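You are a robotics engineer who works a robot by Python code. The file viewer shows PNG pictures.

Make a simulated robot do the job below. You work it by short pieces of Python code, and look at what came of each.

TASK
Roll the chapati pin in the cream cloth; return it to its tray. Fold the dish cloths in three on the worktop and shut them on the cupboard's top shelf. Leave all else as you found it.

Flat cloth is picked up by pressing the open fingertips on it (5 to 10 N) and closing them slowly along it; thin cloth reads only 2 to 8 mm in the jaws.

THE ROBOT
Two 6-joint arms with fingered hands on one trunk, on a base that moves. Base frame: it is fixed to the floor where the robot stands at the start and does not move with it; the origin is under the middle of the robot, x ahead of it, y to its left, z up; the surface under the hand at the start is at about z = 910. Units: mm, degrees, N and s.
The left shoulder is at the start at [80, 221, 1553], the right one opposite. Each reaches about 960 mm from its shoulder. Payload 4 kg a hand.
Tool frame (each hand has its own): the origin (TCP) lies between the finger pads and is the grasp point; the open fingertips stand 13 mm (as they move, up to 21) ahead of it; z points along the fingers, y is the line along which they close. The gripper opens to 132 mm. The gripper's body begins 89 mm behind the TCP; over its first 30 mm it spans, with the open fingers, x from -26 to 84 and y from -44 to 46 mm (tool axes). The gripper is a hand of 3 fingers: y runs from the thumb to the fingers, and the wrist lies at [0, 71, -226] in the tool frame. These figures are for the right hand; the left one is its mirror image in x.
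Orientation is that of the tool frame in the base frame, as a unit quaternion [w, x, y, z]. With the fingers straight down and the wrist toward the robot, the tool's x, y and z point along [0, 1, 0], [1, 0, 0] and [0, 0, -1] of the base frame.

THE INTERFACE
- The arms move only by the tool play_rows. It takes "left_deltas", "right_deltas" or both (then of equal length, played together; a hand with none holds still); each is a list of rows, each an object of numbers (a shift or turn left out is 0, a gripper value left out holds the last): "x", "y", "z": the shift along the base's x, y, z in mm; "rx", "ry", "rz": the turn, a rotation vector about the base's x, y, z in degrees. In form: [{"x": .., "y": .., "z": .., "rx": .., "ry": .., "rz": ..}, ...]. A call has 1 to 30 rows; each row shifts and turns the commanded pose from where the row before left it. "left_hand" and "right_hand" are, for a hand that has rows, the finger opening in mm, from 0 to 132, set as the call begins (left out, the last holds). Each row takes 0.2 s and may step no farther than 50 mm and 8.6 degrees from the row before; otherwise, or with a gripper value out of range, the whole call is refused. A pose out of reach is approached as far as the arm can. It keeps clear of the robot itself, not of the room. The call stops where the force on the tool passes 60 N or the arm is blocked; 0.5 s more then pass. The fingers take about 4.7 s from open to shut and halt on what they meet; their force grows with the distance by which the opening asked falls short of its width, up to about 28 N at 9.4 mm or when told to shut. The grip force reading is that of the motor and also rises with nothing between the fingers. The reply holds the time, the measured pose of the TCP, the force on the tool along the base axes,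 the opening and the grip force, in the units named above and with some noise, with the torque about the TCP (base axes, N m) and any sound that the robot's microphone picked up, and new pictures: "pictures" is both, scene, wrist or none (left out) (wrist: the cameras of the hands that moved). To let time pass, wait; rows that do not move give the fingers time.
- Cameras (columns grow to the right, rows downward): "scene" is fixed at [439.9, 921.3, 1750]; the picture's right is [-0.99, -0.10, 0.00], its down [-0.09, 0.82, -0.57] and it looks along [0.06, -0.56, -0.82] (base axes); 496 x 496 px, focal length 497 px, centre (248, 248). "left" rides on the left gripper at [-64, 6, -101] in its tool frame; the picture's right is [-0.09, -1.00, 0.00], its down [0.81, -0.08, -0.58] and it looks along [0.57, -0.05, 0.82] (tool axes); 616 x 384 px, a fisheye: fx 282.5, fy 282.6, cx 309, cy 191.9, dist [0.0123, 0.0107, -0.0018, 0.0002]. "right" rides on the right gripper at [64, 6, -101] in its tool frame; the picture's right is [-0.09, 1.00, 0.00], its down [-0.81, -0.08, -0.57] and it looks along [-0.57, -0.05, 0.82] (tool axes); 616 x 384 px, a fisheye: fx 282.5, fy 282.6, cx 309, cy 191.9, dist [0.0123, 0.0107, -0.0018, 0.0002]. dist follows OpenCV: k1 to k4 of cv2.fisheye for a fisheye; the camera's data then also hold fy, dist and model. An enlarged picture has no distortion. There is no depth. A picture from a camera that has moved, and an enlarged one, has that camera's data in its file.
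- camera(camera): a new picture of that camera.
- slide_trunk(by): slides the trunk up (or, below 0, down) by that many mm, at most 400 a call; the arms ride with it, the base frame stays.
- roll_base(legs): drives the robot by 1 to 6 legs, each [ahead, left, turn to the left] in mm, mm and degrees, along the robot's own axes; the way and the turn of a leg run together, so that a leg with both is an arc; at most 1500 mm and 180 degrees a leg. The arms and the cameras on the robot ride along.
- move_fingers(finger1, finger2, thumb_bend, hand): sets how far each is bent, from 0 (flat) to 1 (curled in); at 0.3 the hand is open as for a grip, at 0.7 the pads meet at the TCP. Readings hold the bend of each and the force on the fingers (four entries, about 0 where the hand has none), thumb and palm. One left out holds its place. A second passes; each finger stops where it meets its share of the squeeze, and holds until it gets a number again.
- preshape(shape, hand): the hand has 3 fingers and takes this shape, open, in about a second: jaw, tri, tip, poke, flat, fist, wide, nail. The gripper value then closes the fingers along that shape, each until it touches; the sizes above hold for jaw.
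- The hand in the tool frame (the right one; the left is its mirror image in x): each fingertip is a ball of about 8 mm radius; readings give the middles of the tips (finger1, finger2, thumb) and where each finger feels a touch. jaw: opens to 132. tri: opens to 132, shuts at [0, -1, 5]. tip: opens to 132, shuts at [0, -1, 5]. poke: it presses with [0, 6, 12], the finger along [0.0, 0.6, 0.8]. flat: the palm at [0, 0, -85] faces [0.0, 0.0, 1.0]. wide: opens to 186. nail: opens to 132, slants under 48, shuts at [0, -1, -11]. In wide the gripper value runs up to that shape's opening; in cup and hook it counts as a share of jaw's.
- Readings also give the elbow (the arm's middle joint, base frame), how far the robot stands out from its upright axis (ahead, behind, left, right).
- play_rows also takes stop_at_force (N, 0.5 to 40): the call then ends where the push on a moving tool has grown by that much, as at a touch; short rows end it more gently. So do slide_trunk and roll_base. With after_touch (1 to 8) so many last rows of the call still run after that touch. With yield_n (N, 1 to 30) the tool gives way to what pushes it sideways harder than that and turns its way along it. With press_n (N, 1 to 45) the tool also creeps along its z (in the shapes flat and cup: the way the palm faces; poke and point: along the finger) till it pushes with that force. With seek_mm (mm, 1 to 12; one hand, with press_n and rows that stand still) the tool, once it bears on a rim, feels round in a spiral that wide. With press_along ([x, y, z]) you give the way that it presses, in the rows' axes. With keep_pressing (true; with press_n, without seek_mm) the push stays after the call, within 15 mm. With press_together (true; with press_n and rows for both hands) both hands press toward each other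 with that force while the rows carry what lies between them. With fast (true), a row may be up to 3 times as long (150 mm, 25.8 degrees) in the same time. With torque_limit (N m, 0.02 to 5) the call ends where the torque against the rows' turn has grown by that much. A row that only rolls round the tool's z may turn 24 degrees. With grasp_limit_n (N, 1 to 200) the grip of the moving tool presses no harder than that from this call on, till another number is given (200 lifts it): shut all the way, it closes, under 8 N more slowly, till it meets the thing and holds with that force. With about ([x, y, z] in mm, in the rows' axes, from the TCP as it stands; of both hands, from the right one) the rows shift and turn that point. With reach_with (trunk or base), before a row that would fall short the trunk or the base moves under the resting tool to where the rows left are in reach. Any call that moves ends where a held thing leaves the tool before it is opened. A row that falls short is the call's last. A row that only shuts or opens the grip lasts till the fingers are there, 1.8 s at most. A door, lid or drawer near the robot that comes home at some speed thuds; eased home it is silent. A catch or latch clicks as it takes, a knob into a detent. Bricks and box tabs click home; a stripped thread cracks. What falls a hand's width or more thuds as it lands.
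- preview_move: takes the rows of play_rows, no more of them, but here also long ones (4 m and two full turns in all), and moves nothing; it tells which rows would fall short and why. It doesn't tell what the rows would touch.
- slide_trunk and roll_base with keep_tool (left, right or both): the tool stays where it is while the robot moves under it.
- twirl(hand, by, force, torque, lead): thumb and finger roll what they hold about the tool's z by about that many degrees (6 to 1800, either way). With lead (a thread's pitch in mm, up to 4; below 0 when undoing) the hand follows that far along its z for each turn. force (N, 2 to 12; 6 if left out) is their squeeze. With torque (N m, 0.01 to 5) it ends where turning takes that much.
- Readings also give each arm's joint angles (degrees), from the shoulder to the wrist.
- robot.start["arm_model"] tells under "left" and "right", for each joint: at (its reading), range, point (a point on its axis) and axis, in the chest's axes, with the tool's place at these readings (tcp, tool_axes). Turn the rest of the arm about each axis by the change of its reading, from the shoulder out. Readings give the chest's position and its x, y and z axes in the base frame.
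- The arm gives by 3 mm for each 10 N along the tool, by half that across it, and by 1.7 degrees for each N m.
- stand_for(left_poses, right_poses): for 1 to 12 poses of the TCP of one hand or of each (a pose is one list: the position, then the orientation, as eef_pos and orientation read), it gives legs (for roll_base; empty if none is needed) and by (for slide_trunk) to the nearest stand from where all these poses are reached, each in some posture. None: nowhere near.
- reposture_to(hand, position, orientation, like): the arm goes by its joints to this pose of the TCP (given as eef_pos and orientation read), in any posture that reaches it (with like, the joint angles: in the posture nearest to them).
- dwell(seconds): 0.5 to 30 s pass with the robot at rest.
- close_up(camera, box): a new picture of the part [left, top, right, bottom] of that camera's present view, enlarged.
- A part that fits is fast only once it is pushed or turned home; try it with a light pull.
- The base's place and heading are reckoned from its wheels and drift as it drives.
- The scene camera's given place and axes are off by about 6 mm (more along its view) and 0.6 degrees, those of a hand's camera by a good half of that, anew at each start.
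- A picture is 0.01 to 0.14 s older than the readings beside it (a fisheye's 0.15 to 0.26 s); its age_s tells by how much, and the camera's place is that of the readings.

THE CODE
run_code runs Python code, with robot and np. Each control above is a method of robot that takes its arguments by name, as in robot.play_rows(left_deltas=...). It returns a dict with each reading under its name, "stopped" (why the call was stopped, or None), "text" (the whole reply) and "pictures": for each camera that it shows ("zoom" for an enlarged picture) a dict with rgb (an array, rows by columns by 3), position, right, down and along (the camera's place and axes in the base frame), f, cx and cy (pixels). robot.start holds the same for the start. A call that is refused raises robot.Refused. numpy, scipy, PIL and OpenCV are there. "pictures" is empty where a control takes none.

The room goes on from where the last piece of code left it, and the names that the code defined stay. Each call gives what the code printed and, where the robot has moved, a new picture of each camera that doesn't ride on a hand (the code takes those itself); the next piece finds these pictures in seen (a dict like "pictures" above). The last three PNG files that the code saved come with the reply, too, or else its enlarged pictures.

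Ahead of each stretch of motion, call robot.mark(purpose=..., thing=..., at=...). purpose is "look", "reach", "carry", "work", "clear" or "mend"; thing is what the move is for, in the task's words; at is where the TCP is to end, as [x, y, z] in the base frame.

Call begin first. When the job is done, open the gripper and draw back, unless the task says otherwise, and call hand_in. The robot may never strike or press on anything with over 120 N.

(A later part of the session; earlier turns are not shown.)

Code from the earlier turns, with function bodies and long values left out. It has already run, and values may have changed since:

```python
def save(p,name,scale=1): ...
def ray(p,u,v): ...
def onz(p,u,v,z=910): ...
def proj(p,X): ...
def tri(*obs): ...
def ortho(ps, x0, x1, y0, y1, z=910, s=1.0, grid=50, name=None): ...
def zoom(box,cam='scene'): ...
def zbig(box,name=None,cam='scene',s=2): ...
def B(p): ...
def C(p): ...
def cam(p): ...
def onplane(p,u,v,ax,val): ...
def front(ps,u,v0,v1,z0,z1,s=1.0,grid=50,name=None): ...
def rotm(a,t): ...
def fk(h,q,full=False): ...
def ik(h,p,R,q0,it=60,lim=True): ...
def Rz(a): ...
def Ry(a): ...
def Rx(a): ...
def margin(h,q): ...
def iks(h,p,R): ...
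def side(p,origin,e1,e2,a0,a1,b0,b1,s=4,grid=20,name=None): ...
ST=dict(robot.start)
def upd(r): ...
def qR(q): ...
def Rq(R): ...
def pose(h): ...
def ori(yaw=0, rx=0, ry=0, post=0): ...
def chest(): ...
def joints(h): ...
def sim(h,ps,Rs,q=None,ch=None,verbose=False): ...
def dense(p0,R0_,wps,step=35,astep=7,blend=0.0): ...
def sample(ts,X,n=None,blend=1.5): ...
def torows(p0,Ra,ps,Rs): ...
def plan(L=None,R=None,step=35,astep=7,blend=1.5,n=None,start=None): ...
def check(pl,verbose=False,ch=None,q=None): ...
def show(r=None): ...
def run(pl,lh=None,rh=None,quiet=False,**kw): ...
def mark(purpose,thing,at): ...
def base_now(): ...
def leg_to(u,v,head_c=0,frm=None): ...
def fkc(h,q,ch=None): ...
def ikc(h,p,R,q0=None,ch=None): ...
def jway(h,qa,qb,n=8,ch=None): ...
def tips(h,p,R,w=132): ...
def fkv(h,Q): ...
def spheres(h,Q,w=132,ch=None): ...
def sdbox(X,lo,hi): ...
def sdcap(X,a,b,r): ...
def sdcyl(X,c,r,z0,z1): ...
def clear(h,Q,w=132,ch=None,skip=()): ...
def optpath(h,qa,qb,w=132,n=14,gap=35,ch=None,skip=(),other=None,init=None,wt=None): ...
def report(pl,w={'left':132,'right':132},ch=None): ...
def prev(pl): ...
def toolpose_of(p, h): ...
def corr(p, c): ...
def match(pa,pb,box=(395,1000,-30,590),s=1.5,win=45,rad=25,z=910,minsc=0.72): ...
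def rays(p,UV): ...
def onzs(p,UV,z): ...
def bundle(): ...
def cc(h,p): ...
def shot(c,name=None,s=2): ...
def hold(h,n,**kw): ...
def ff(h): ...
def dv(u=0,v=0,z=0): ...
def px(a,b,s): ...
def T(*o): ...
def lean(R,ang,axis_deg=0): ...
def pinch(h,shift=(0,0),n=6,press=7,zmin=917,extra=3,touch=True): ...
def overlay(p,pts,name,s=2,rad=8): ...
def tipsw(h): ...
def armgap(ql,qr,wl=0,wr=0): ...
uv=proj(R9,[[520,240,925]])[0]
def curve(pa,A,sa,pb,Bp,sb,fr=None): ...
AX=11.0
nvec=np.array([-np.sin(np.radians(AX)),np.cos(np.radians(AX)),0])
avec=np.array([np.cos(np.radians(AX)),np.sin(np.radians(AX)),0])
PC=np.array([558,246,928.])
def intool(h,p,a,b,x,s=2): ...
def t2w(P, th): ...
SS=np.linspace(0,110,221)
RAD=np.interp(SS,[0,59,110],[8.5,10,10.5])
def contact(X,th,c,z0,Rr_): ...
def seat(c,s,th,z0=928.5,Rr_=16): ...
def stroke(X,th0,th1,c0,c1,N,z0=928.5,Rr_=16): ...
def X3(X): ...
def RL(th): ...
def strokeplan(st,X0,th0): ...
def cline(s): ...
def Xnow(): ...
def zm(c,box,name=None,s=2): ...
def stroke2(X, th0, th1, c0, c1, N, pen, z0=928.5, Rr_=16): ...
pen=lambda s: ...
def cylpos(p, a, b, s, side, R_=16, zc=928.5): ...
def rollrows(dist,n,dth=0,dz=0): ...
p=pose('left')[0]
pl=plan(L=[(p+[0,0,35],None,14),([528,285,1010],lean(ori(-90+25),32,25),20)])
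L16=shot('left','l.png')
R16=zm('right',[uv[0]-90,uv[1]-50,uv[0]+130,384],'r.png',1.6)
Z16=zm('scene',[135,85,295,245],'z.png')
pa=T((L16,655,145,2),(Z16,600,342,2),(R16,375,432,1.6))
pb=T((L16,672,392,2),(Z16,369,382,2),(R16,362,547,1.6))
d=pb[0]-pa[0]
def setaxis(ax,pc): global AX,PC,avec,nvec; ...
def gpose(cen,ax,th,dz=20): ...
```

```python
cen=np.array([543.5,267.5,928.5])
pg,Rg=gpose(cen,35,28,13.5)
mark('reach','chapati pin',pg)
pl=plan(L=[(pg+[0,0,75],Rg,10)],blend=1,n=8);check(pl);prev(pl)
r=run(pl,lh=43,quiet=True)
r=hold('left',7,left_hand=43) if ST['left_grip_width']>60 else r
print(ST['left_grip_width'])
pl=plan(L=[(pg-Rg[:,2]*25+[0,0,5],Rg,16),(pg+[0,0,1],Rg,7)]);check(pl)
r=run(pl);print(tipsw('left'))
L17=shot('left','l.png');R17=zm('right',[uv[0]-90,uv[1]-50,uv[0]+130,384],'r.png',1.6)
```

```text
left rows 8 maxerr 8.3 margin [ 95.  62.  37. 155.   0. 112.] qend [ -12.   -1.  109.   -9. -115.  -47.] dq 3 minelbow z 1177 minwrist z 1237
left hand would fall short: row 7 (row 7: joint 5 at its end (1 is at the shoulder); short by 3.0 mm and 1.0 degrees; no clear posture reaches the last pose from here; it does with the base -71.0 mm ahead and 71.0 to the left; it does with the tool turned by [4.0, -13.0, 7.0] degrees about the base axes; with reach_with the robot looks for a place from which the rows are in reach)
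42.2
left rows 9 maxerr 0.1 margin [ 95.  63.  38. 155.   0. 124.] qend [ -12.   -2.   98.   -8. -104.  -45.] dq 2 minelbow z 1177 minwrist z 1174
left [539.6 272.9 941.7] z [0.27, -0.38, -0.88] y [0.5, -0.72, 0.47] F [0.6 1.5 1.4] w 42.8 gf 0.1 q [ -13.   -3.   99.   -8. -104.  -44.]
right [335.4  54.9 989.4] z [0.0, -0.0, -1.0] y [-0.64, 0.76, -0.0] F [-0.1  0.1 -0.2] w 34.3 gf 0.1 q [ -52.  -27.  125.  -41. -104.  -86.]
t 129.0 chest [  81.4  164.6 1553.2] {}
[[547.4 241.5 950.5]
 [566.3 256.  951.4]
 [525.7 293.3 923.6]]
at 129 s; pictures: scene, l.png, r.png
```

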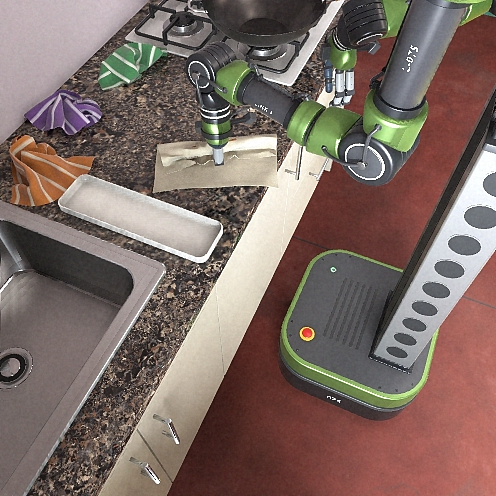

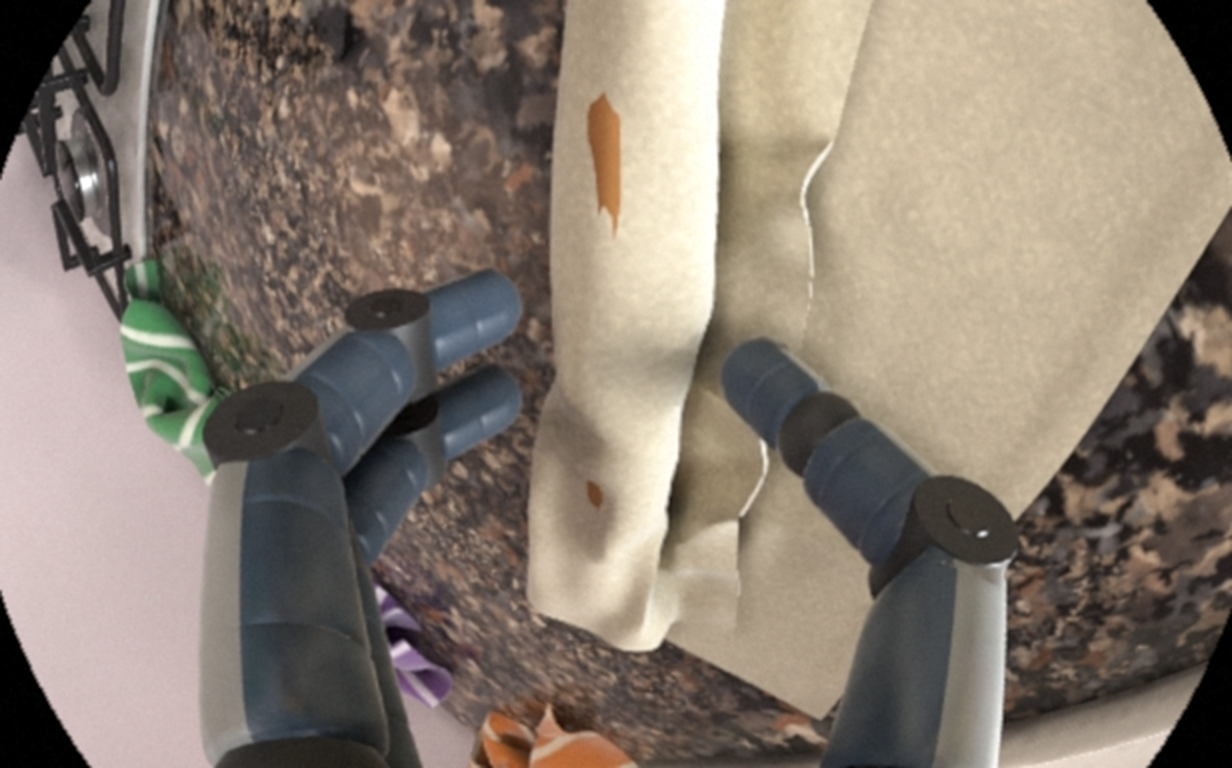

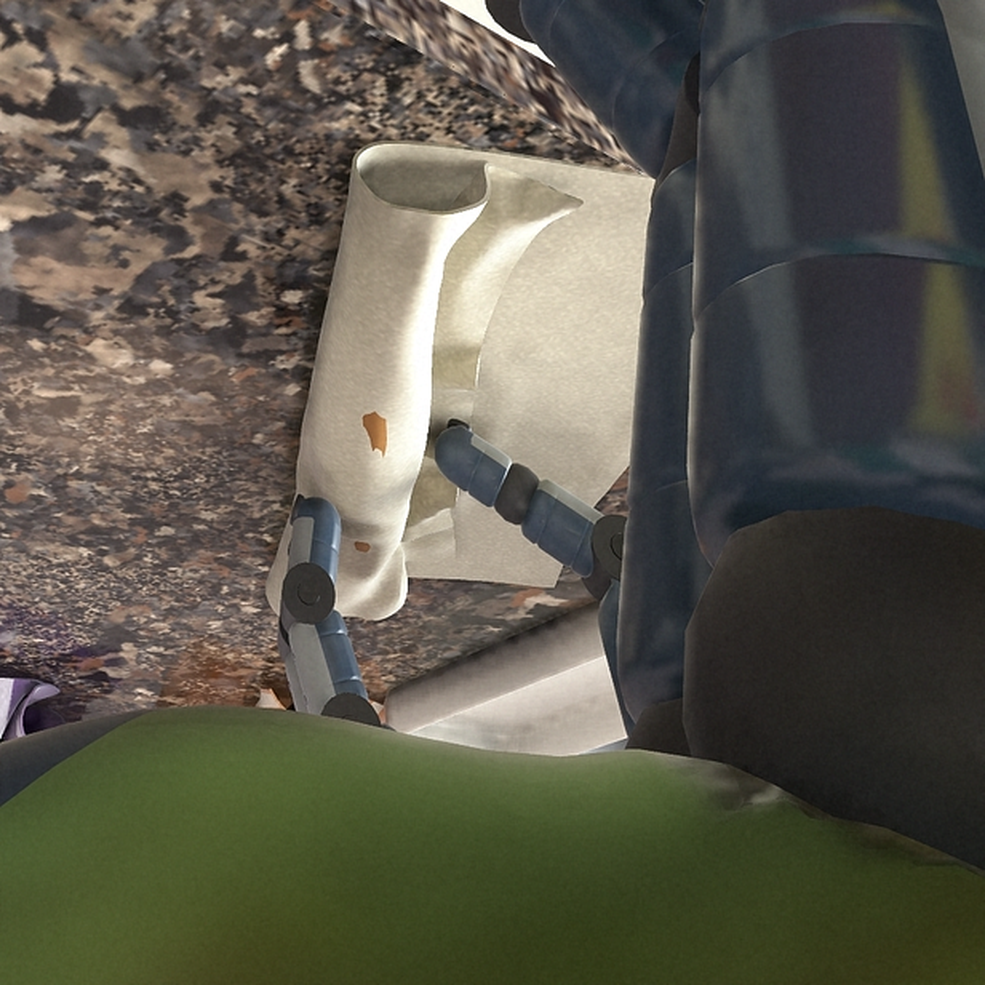

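```python
pl=plan(L=[(pose('left')[0]+[0,0,-2],None,1)],blend=1,n=4)
r=run(pl,lh=20,grasp_limit_n=10);ff('left')
L17=shot('left','l.png');R17=zm('right',[uv[0]-90,uv[1]-50,uv[0]+130,384],'r.png',1.6)
```

```text
STOPPED stopped in row 4 (left hand): the held thing left the tool; the commanded pose is now the measured one
left [540.4 272.7 941.6] z [0.27, -0.39, -0.88] y [0.5, -0.72, 0.47] F [0.9 0.9 2.4] w 19.7 gf 0.0 q [ -12.   -3.   99.   -8. -104.  -44.]
right [335.3  54.9 989.4] z [0.0, -0.0, -1.0] y [-0.64, 0.76, -0.0] F [-0.1  0.1 -0.5] w 34.3 gf 0.0 q [ -52.  -27.  126.  -41. -104.  -86.]
t 132.0 chest [  81.4  164.5 1553.2] {}
left ff [0.0, 0.0, 0.0, 0.1, 0.1, 0.1] tips [[-12.2, 18.5, 5.2], [12.5, 18.3, 5.2], [-0.2, -19.4, 3.5]] bend [0.63, 0.64, 0.64]
at 132 s; pictures: scene, l.png, r.png
```

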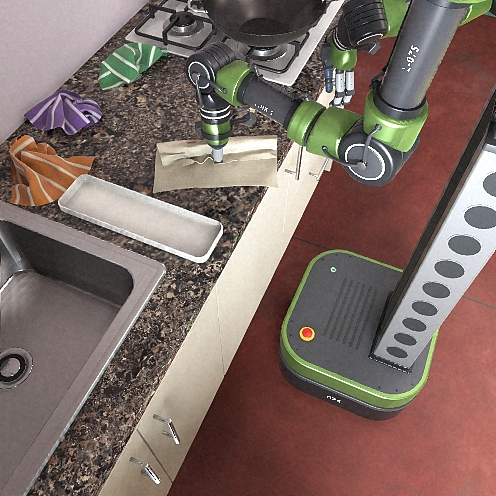

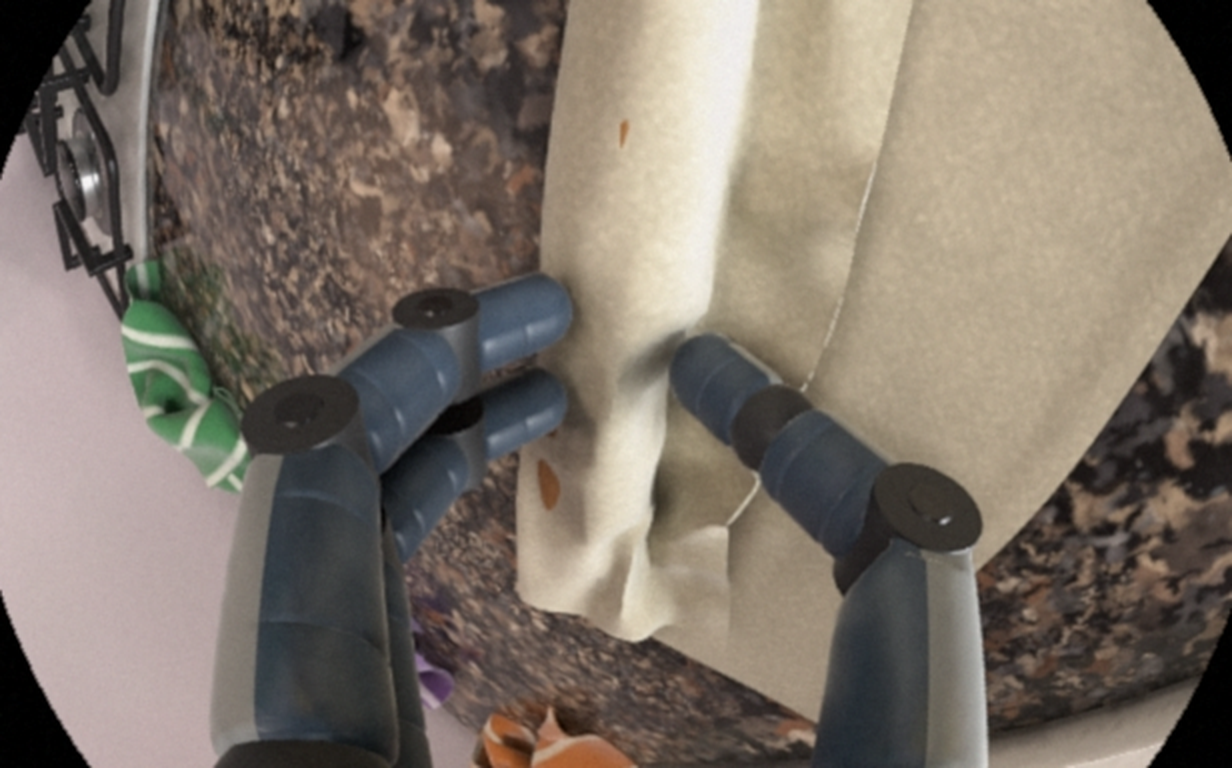

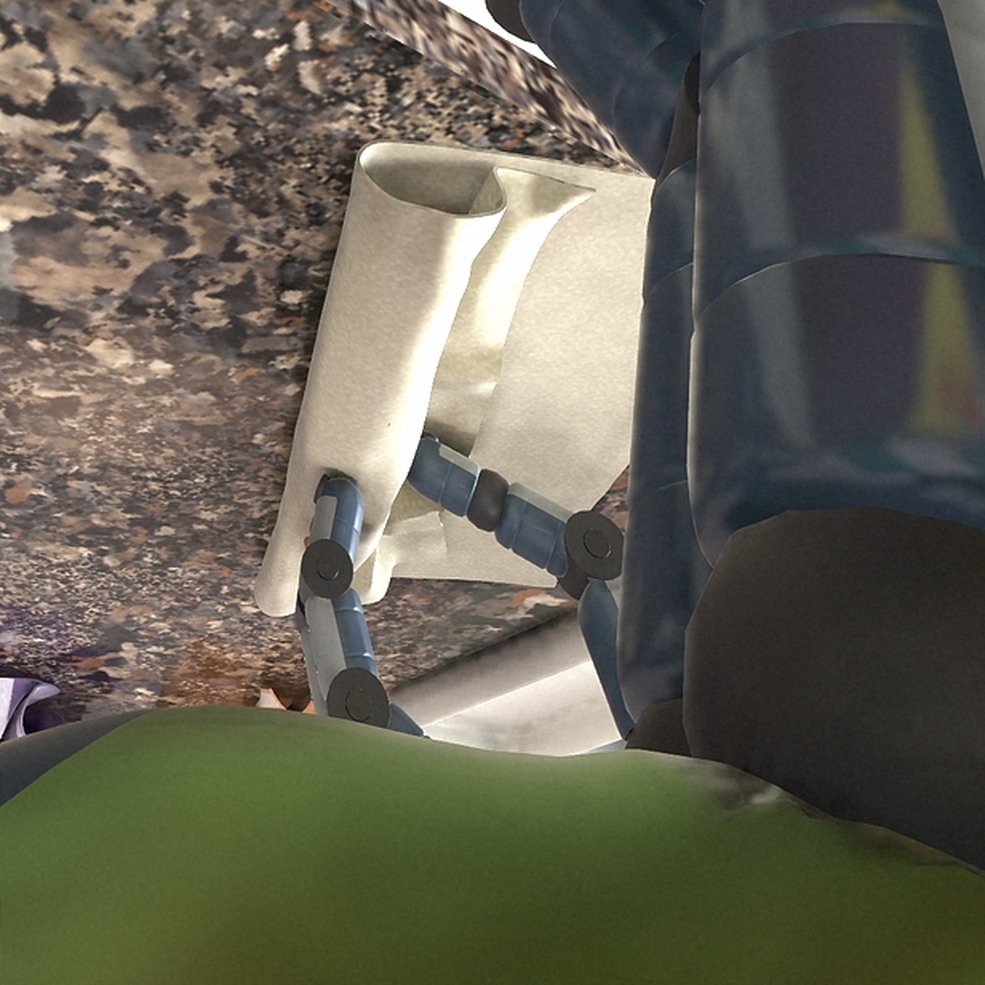

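```python
mark('mend','chapati pin',pose('left')[0]+[0,0,6])
p,Rk=pose('left')
pl=plan(L=[(p+[1,-2,8],lean(ori(-90+28),16,28),3)],blend=1,astep=3);check(pl)
r=run(pl,lh=44)
L18=shot('left','l.png');R18=zm('right',[uv[0]-90,uv[1]-50,uv[0]+130,384],'r.png',1.6);Z18=zm('scene',[135,85,295,245],'z.png')
```

```text
left rows 6 maxerr 0.1 margin [ 90.  64.  49. 146.   2. 122.] qend [ -17.    4.   93.  -18. -113.  -50.] dq 2 minelbow z 1178 minwrist z 1176
left [541.8 270.7 948.8] z [0.14, -0.25, -0.96] y [0.45, -0.85, 0.28] F [0.6 1.6 0.7] w 43.2 gf 0.0 q [ -18.    3.   94.  -18. -113.  -49.]
right [335.5  54.8 989.4] z [0.0, -0.0, -1.0] y [-0.64, 0.76, -0.0] F [ 0.2  0.1 -0.3] w 34.3 gf 0.0 q [ -52.  -27.  126.  -41. -104.  -86.]
t 133.6 chest [  81.8  164.3 1553.2] {}
at 134 s; pictures: scene, l.png, r.png, z.png
```

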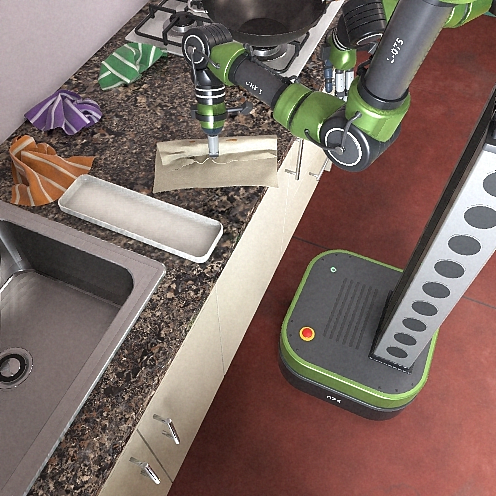

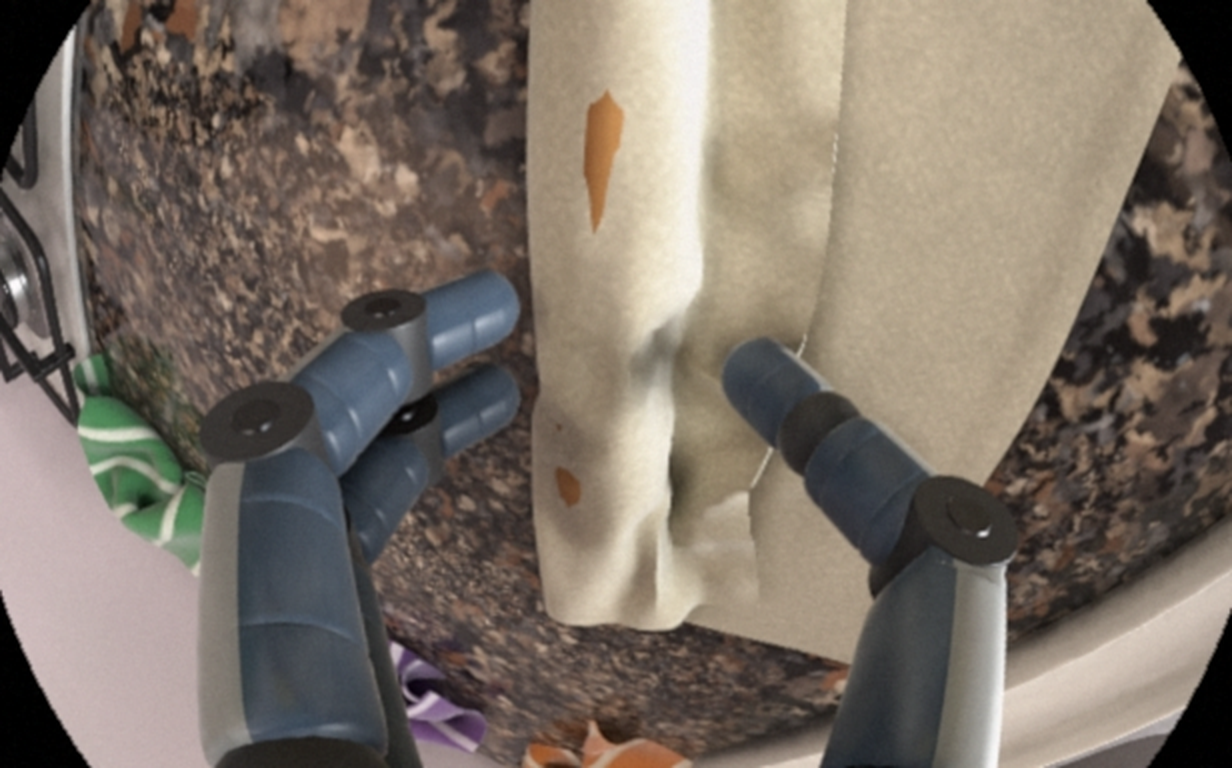

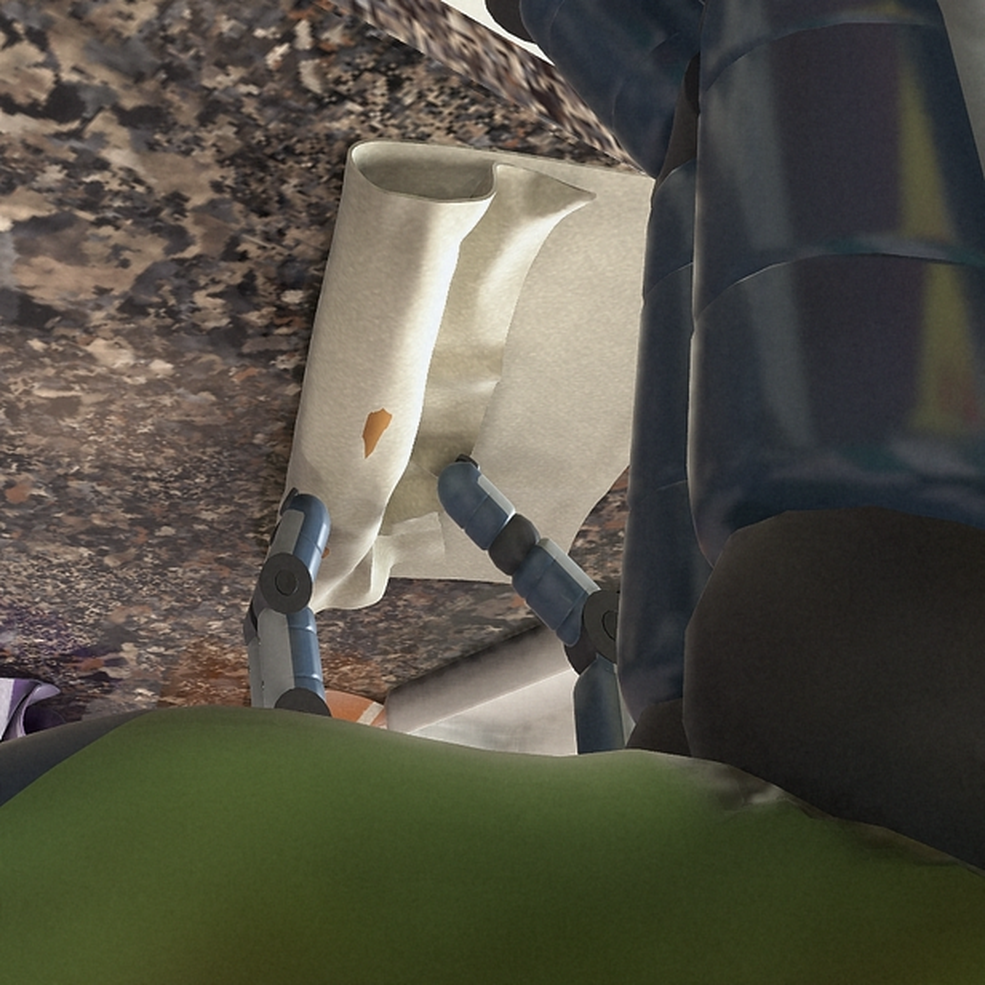

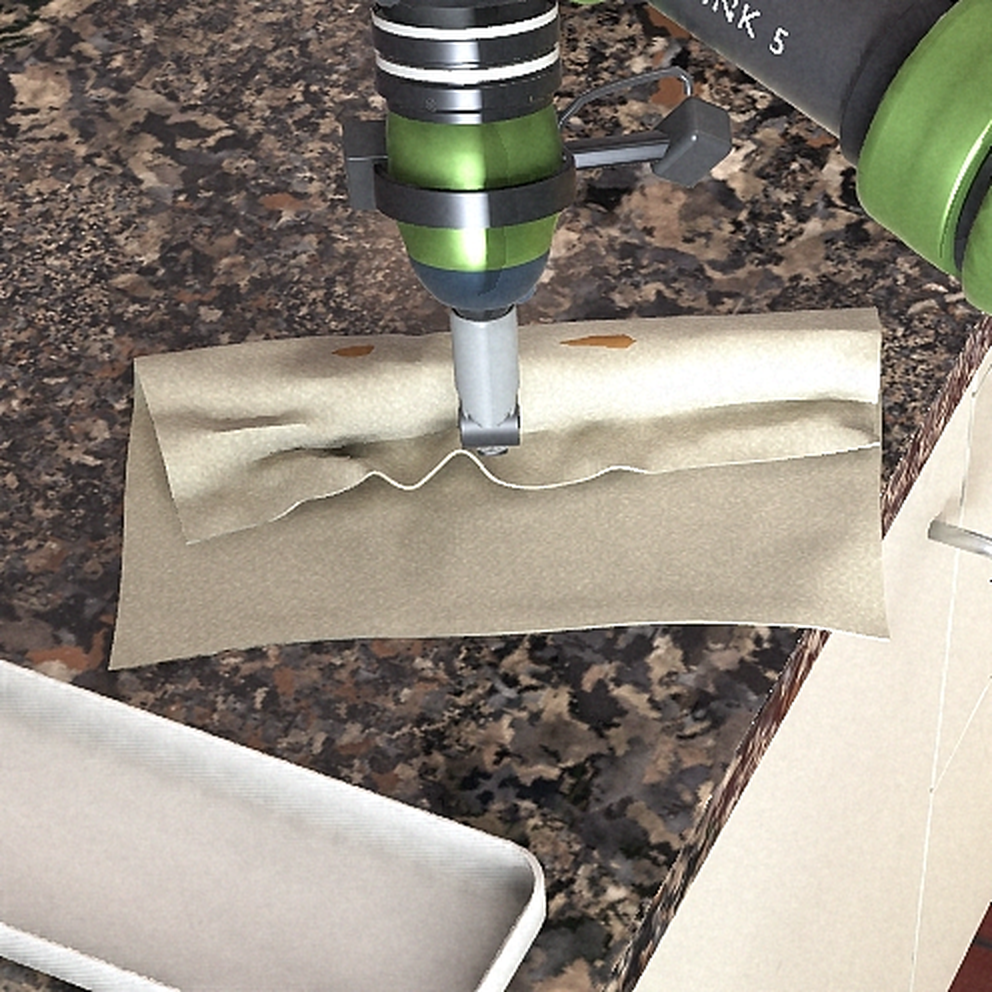

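```python
pa=T((L18,603,150,2),(Z18,600,341,2),(R18,376,428,1.6));pb=T((L18,568,486,2),(Z18,353,351,2));print(pa,pb)
d=pb[0]-pa[0];ax=np.degrees(np.arctan2(d[1],d[0]));print(ax,(pa[0]+pb[0])/2,np.linalg.norm(d))
setaxis(28,list((pa[0]+pb[0])[:2]/2)+[927])
print('L rear',[cylpos(L18,a,b,2,1,15,927) for a,b in[(529,10),(528,130),(533,290),(536,410)]])
print('L front',[cylpos(L18,a,b,2,-1,15,927) for a,b in[(708,10),(704,130),(702,280),(674,390)]])
print('R rear',[cylpos(R18,a,b,1.6,1,15,927) for a,b in[(330,260),(308,360),(293,460)]])
print('R front',[cylpos(R18,a,b,1.6,-1,15,927) for a,b in[(452,280),(425,390),(403,480)]])
print('Z rear',[cylpos(Z18,a,b,2,1,15,927) for a,b in[(700,318),(600,321),(420,332),(300,337)]])
```

```text
(array([508.2, 239.9, 939.8]), array([1.5, 0.9, 0.7])) (array([590.7, 281. , 938.6]), array([0.2, 0.2]))
26.482009686797163 [549.4 260.4 939.2] 92.18387833516444
L rear [(np.float64(-3.8), -74), (np.float64(-2.7), -48), (np.float64(-0.4), -10), (np.float64(0.7), 26)]
L front [(np.float64(2.3), -77), (np.float64(4.7), -52), (np.float64(9.3), -18), (np.float64(7.3), 14)]
R rear [(np.float64(-10.0), -105), (np.float64(-6.7), -50), (np.float64(0.0), 19)]
R front [(np.float64(-6.5), -119), (np.float64(0.6), -62), (np.float64(8.0), -3)]
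Z rear [(np.float64(-1.6), -84), (np.float64(-2.3), -46), (np.float64(-0.5), 21), (np.float64(-0.5), 66)]
at 134 s; pictures: none, as the robot has not moved
```

```python
cen=np.array([548.5,262.5,927.3])
pg,Rg=gpose(cen,24,10,4.2);print(pg)
mark('reach','chapati pin',pg)
pl=plan(L=[(pg+[0,1,10],Rg,5),(pg,Rg,5)],blend=1,astep=3);check(pl);prev(pl)
r=run(pl,lh=40);print(tipsw('left'))
r=hold('left',4,left_hand=16,grasp_limit_n=10);show(r);ff('left')
L17=shot('left','l.png');R17=zm('right',[uv[0]-90,uv[1]-50,uv[0]+130,384],'r.png',1.6)
```

```text
[548.2 263.2 931.4]
left rows 6 maxerr 0.1 margin [ 87.  70.  54. 141.   1. 120.] qend [ -20.    8.   85.  -23. -113.  -51.] dq 2 minelbow z 1182 minwrist z 1166
every row is in reach
left [548.5 262.9 931.4] z [0.07, -0.16, -0.99] y [0.4, -0.9, 0.17] F [0.7 2.9 1.8] w 38.8 gf 0.1 q [ -21.    7.   86.  -23. -114.  -51.]
right [335.3  54.8 989.4] z [0.0, -0.0, -1.0] y [-0.64, 0.76, -0.0] F [-0.3 -0.2 -0.4] w 34.3 gf 0.0 q [ -52.  -27.  126.  -41. -104.  -86.]
t 135.2 chest [  81.7  164.4 1553.2] {}
[[548.8 232.5 931.2]
 [571.6 241.9 930.2]
 [536.7 288.5 922.5]]
left [548.3 263.2 931.6] z [0.07, -0.16, -0.99] y [0.4, -0.9, 0.17] F [1.  2.6 2.3] w 25.7 gf 9.6 q [ -21.    7.   86.  -23. -114.  -51.]
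right [335.3  54.8 989.4] z [0.0, -0.0, -1.0] y [-0.64, 0.76, -0.0] F [ 0.2 -0.2 -0.6] w 34.3 gf 0.0 q [ -52.  -27.  126.  -41. -104.  -86.]
t 136.2 chest [  81.7  164.3 1553.3] {}
left ff [0.4, 0.7, 0.0, 0.1, 1.2, 0.1] tips [[-12.2, 22.1, 5.7], [12.4, 21.2, 5.1], [0.5, -21.4, 4.2]] bend [0.61, 0.62, 0.62]
at 136 s; pictures: scene, l.png, r.png
```

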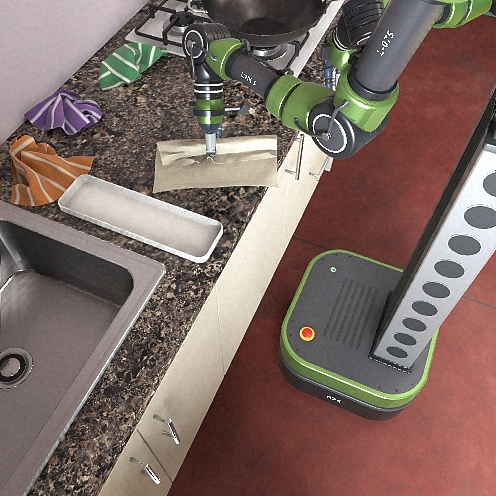

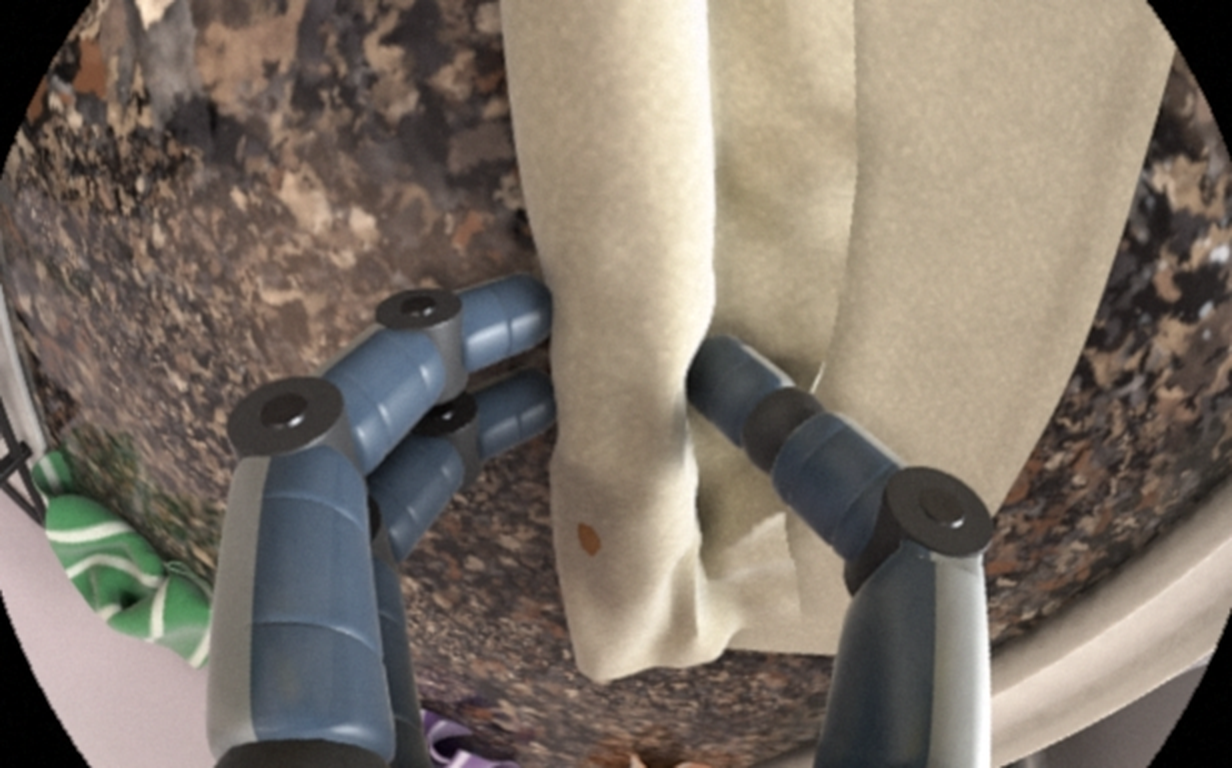

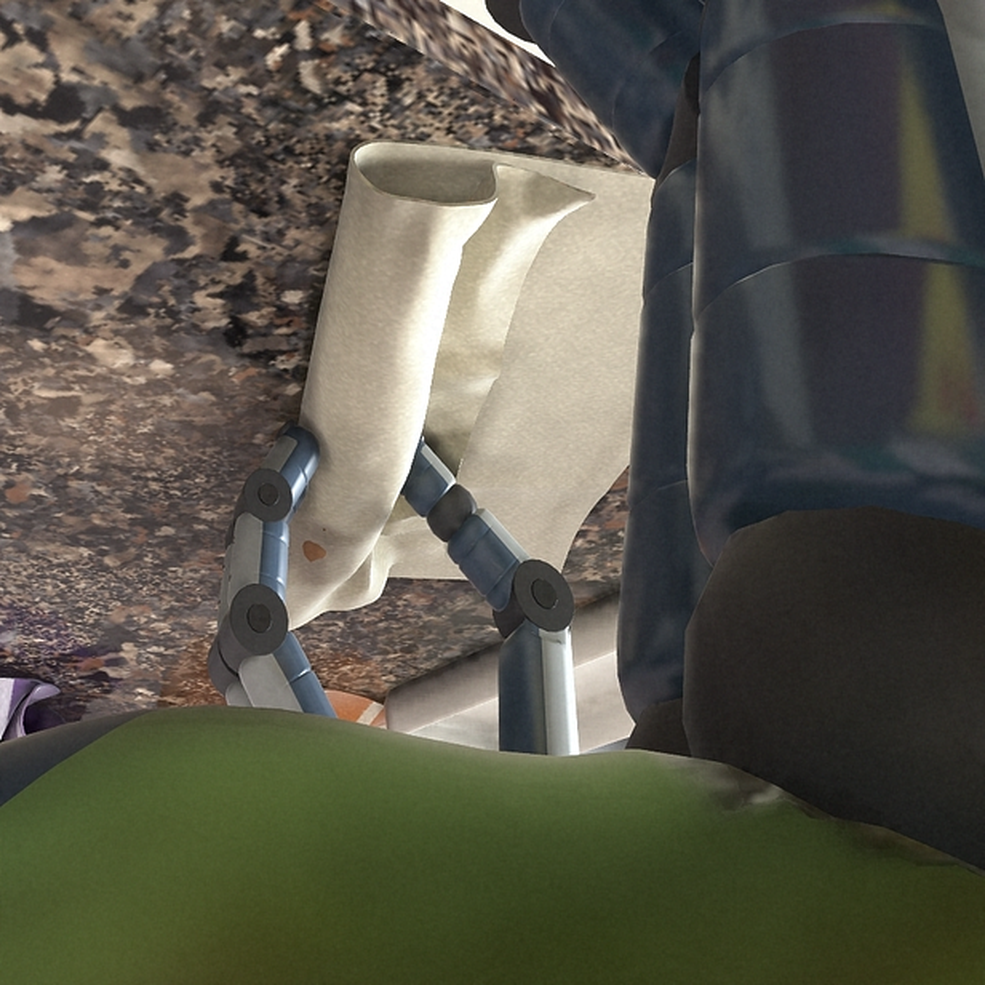

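```python
cen=np.array([562,250,928.6]);pg,Rg=gpose(cen,-4,17,4.2)
mark('work','chapati pin',pg)
pl=plan(L=[(pg,Rg,5)],blend=2,astep=4);check(pl);prev(pl)
r=run(pl);ff('left')
L19=shot('left','l.png');R19=zm('right',[uv[0]-110,uv[1]-50,uv[0]+110,384],'r.png',1.6);Z19=zm('scene',[135,85,295,245],'z.png')
```

```text
left rows 10 maxerr 0.1 margin [ 87.  73.  61. 140.   2.  94.] qend [-19.   7.  86. -22. -99. -78.] dq 3 minelbow z 1186 minwrist z 1166
every row is in reach
left [561.8 250.9 932.3] z [-0.02, -0.29, -0.96] y [-0.06, -0.95, 0.3] F [0.3 2.9 1.1] w 25.5 gf 10.0 q [ -19.    7.   87.  -22. -100.  -78.]
right [335.5  54.9 989.4] z [0.0, -0.0, -1.0] y [-0.64, 0.76, -0.0] F [ 0.2  0.1 -0.3] w 34.3 gf 0.1 q [ -52.  -27.  126.  -41. -104.  -86.]
t 138.6 chest [  82.   164.4 1553.2] {}
left ff [0.4, 0.8, 0.0, 0.1, 1.2, 0.0] tips [[-12.4, 22.5, 6.1], [12.0, 20.4, 5.5], [0.5, -21.4, 4.2]] bend [0.61, 0.62, 0.62]
at 139 s; pictures: scene, l.png, r.png, z.png
```

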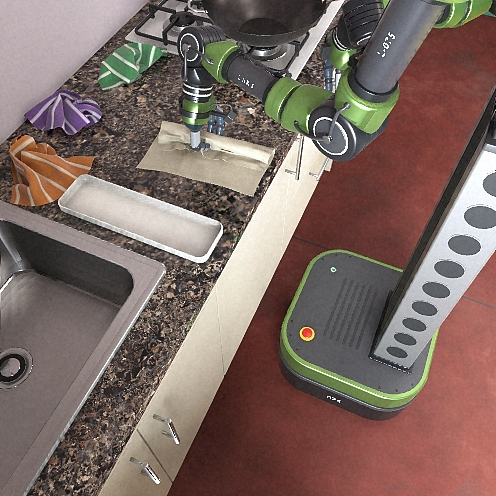

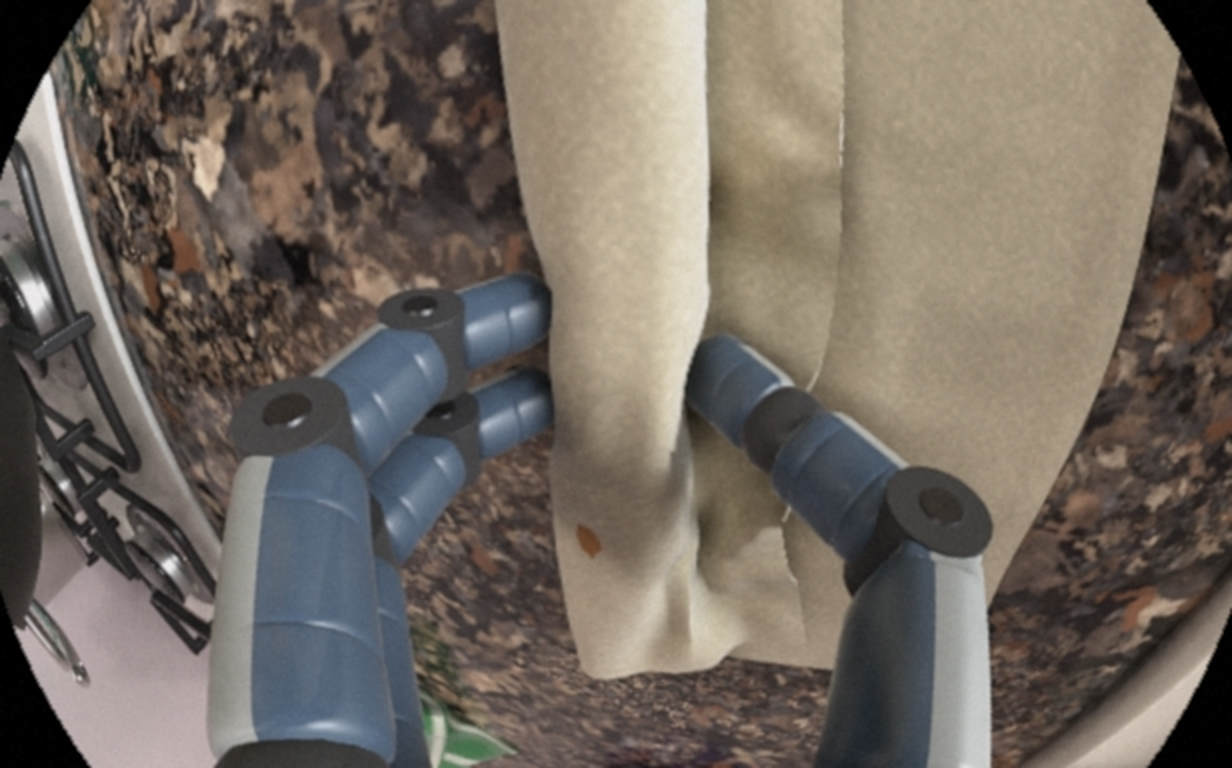

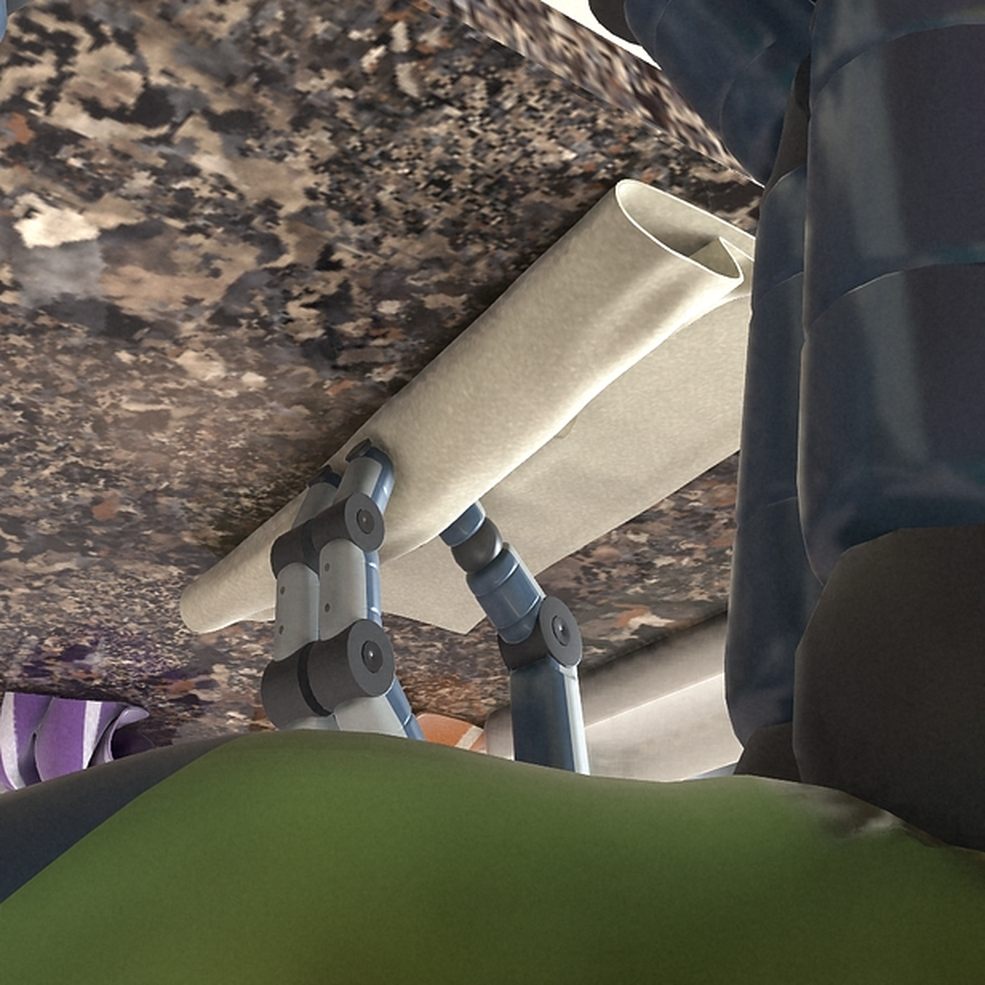

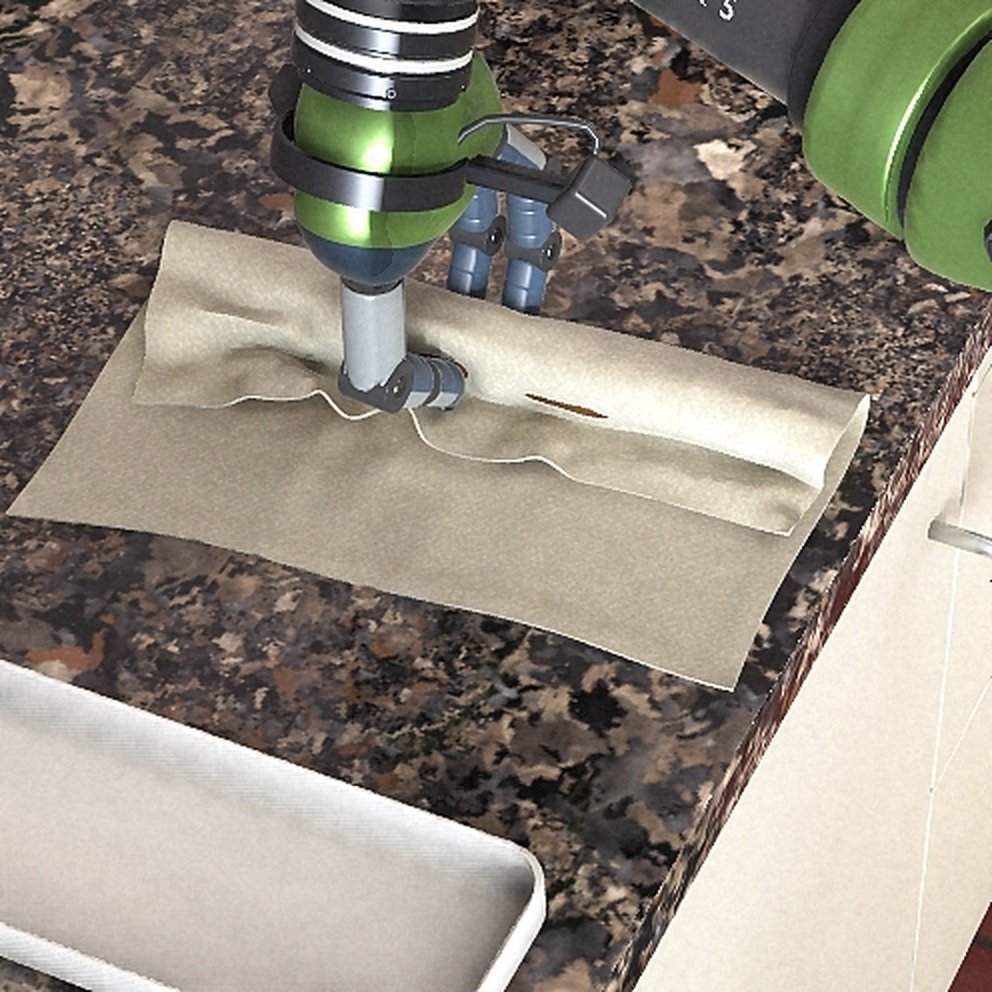

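```python
setaxis(-2,[562,250,927])
TH_TIP=np.array([-8,4.]);TH_PIP=np.array([-41,-42.]);TH_BASE=np.array([-26,-93.])
CL=np.array([cline(s) for s in SS])
ZR,RR_=927.3,14.8
def seat2(c,s,th,Rr_=RR_,z0=ZR):
    # thumb point s on top of the roll with the link's own normal
    a=t2w(cline(s),th);b=t2w(cline(s-1),th);t=(a-b)/np.linalg.norm(a-b);nn=np.array([-t[1],t[0]])
    return np.array([c,z0])+nn*(Rr_+np.interp(s,SS,RAD))-a
X0=seat2(0,52,71);print(X0,contact(X0,71,0,ZR,RR_))
st=stroke(X0,71,71,0,47,14,ZR,RR_);print([(a[0].round(1).tolist(),a[3]) for a in st[::4]],st[-1])
mark('clear','chapati pin',pose('left')[0]+[0,0,40])
p,Rk=pose('left')
pl=plan(L=[(p+[0,0,3],None,2)],blend=1,n=3);r=run(pl,lh=38,quiet=True)
pl=plan(L=[(p+[0,0,40],lean(ori(-92),25,-2),12)],blend=1);r=run(pl,quiet=True)
mark('reach','chapati pin',X3(X0))
pl=plan(L=[(X3(X0)+[0,0,32],RL(60),16),(X3(X0)+[0,0,6],RL(71),10)]);check(pl);prev(pl)
r=run(pl,lh=0,grasp_limit_n=200);ff('left')
L20=shot('left','l.png');R20=zm('right',[uv[0]-110,uv[1]-50,uv[0]+110,384],'r.png',1.6)
```

```text
[-41.4 974.6] (np.float64(-0.007669050067079297), np.int64(105), array([0.3, 1. ]))
[([-37.5, 974.0], np.float64(50.5)), ([-11.7, 969.9], np.float64(37.5)), ([20.5, 964.7], np.float64(21.0)), ([46.3, 960.6], np.float64(7.5))] (array([ 50.3, 960. ]), 71.0, 47.0, np.float64(5.5))
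left rows 10 maxerr 0.1 margin [ 93.  70.  52. 133.  13.  76.] qend [  2.   5.  80.  31. -88. -96.] dq 6 minelbow z 1183 minwrist z 1121
every row is in reach
left [560.7 208.8 981.3] z [-0.03, -0.95, -0.32] y [-0.0, -0.32, 0.95] F [-0.2  0.3 -0.4] w 0.0 gf 27.8 q [  2.   5.  81.  31. -89. -95.]
right [335.4  55.1 989.5] z [0.0, -0.0, -1.0] y [-0.64, 0.76, -0.0] F [-0.3 -0.2 -0.6] w 34.3 gf 0.0 q [ -52.  -27.  126.  -41. -104.  -86.]
t 144.5 chest [  81.9  164.9 1553.2] {}
left ff [0.0, 0.0, 0.0, 0.0, 0.0, 0.0] tips [[-11.1, 1.5, 2.3], [11.4, 2.2, 3.1], [-0.5, 2.2, 0.0]] bend [0.73, 0.73, 0.73]
at 145 s; pictures: scene, l.png, r.png
```

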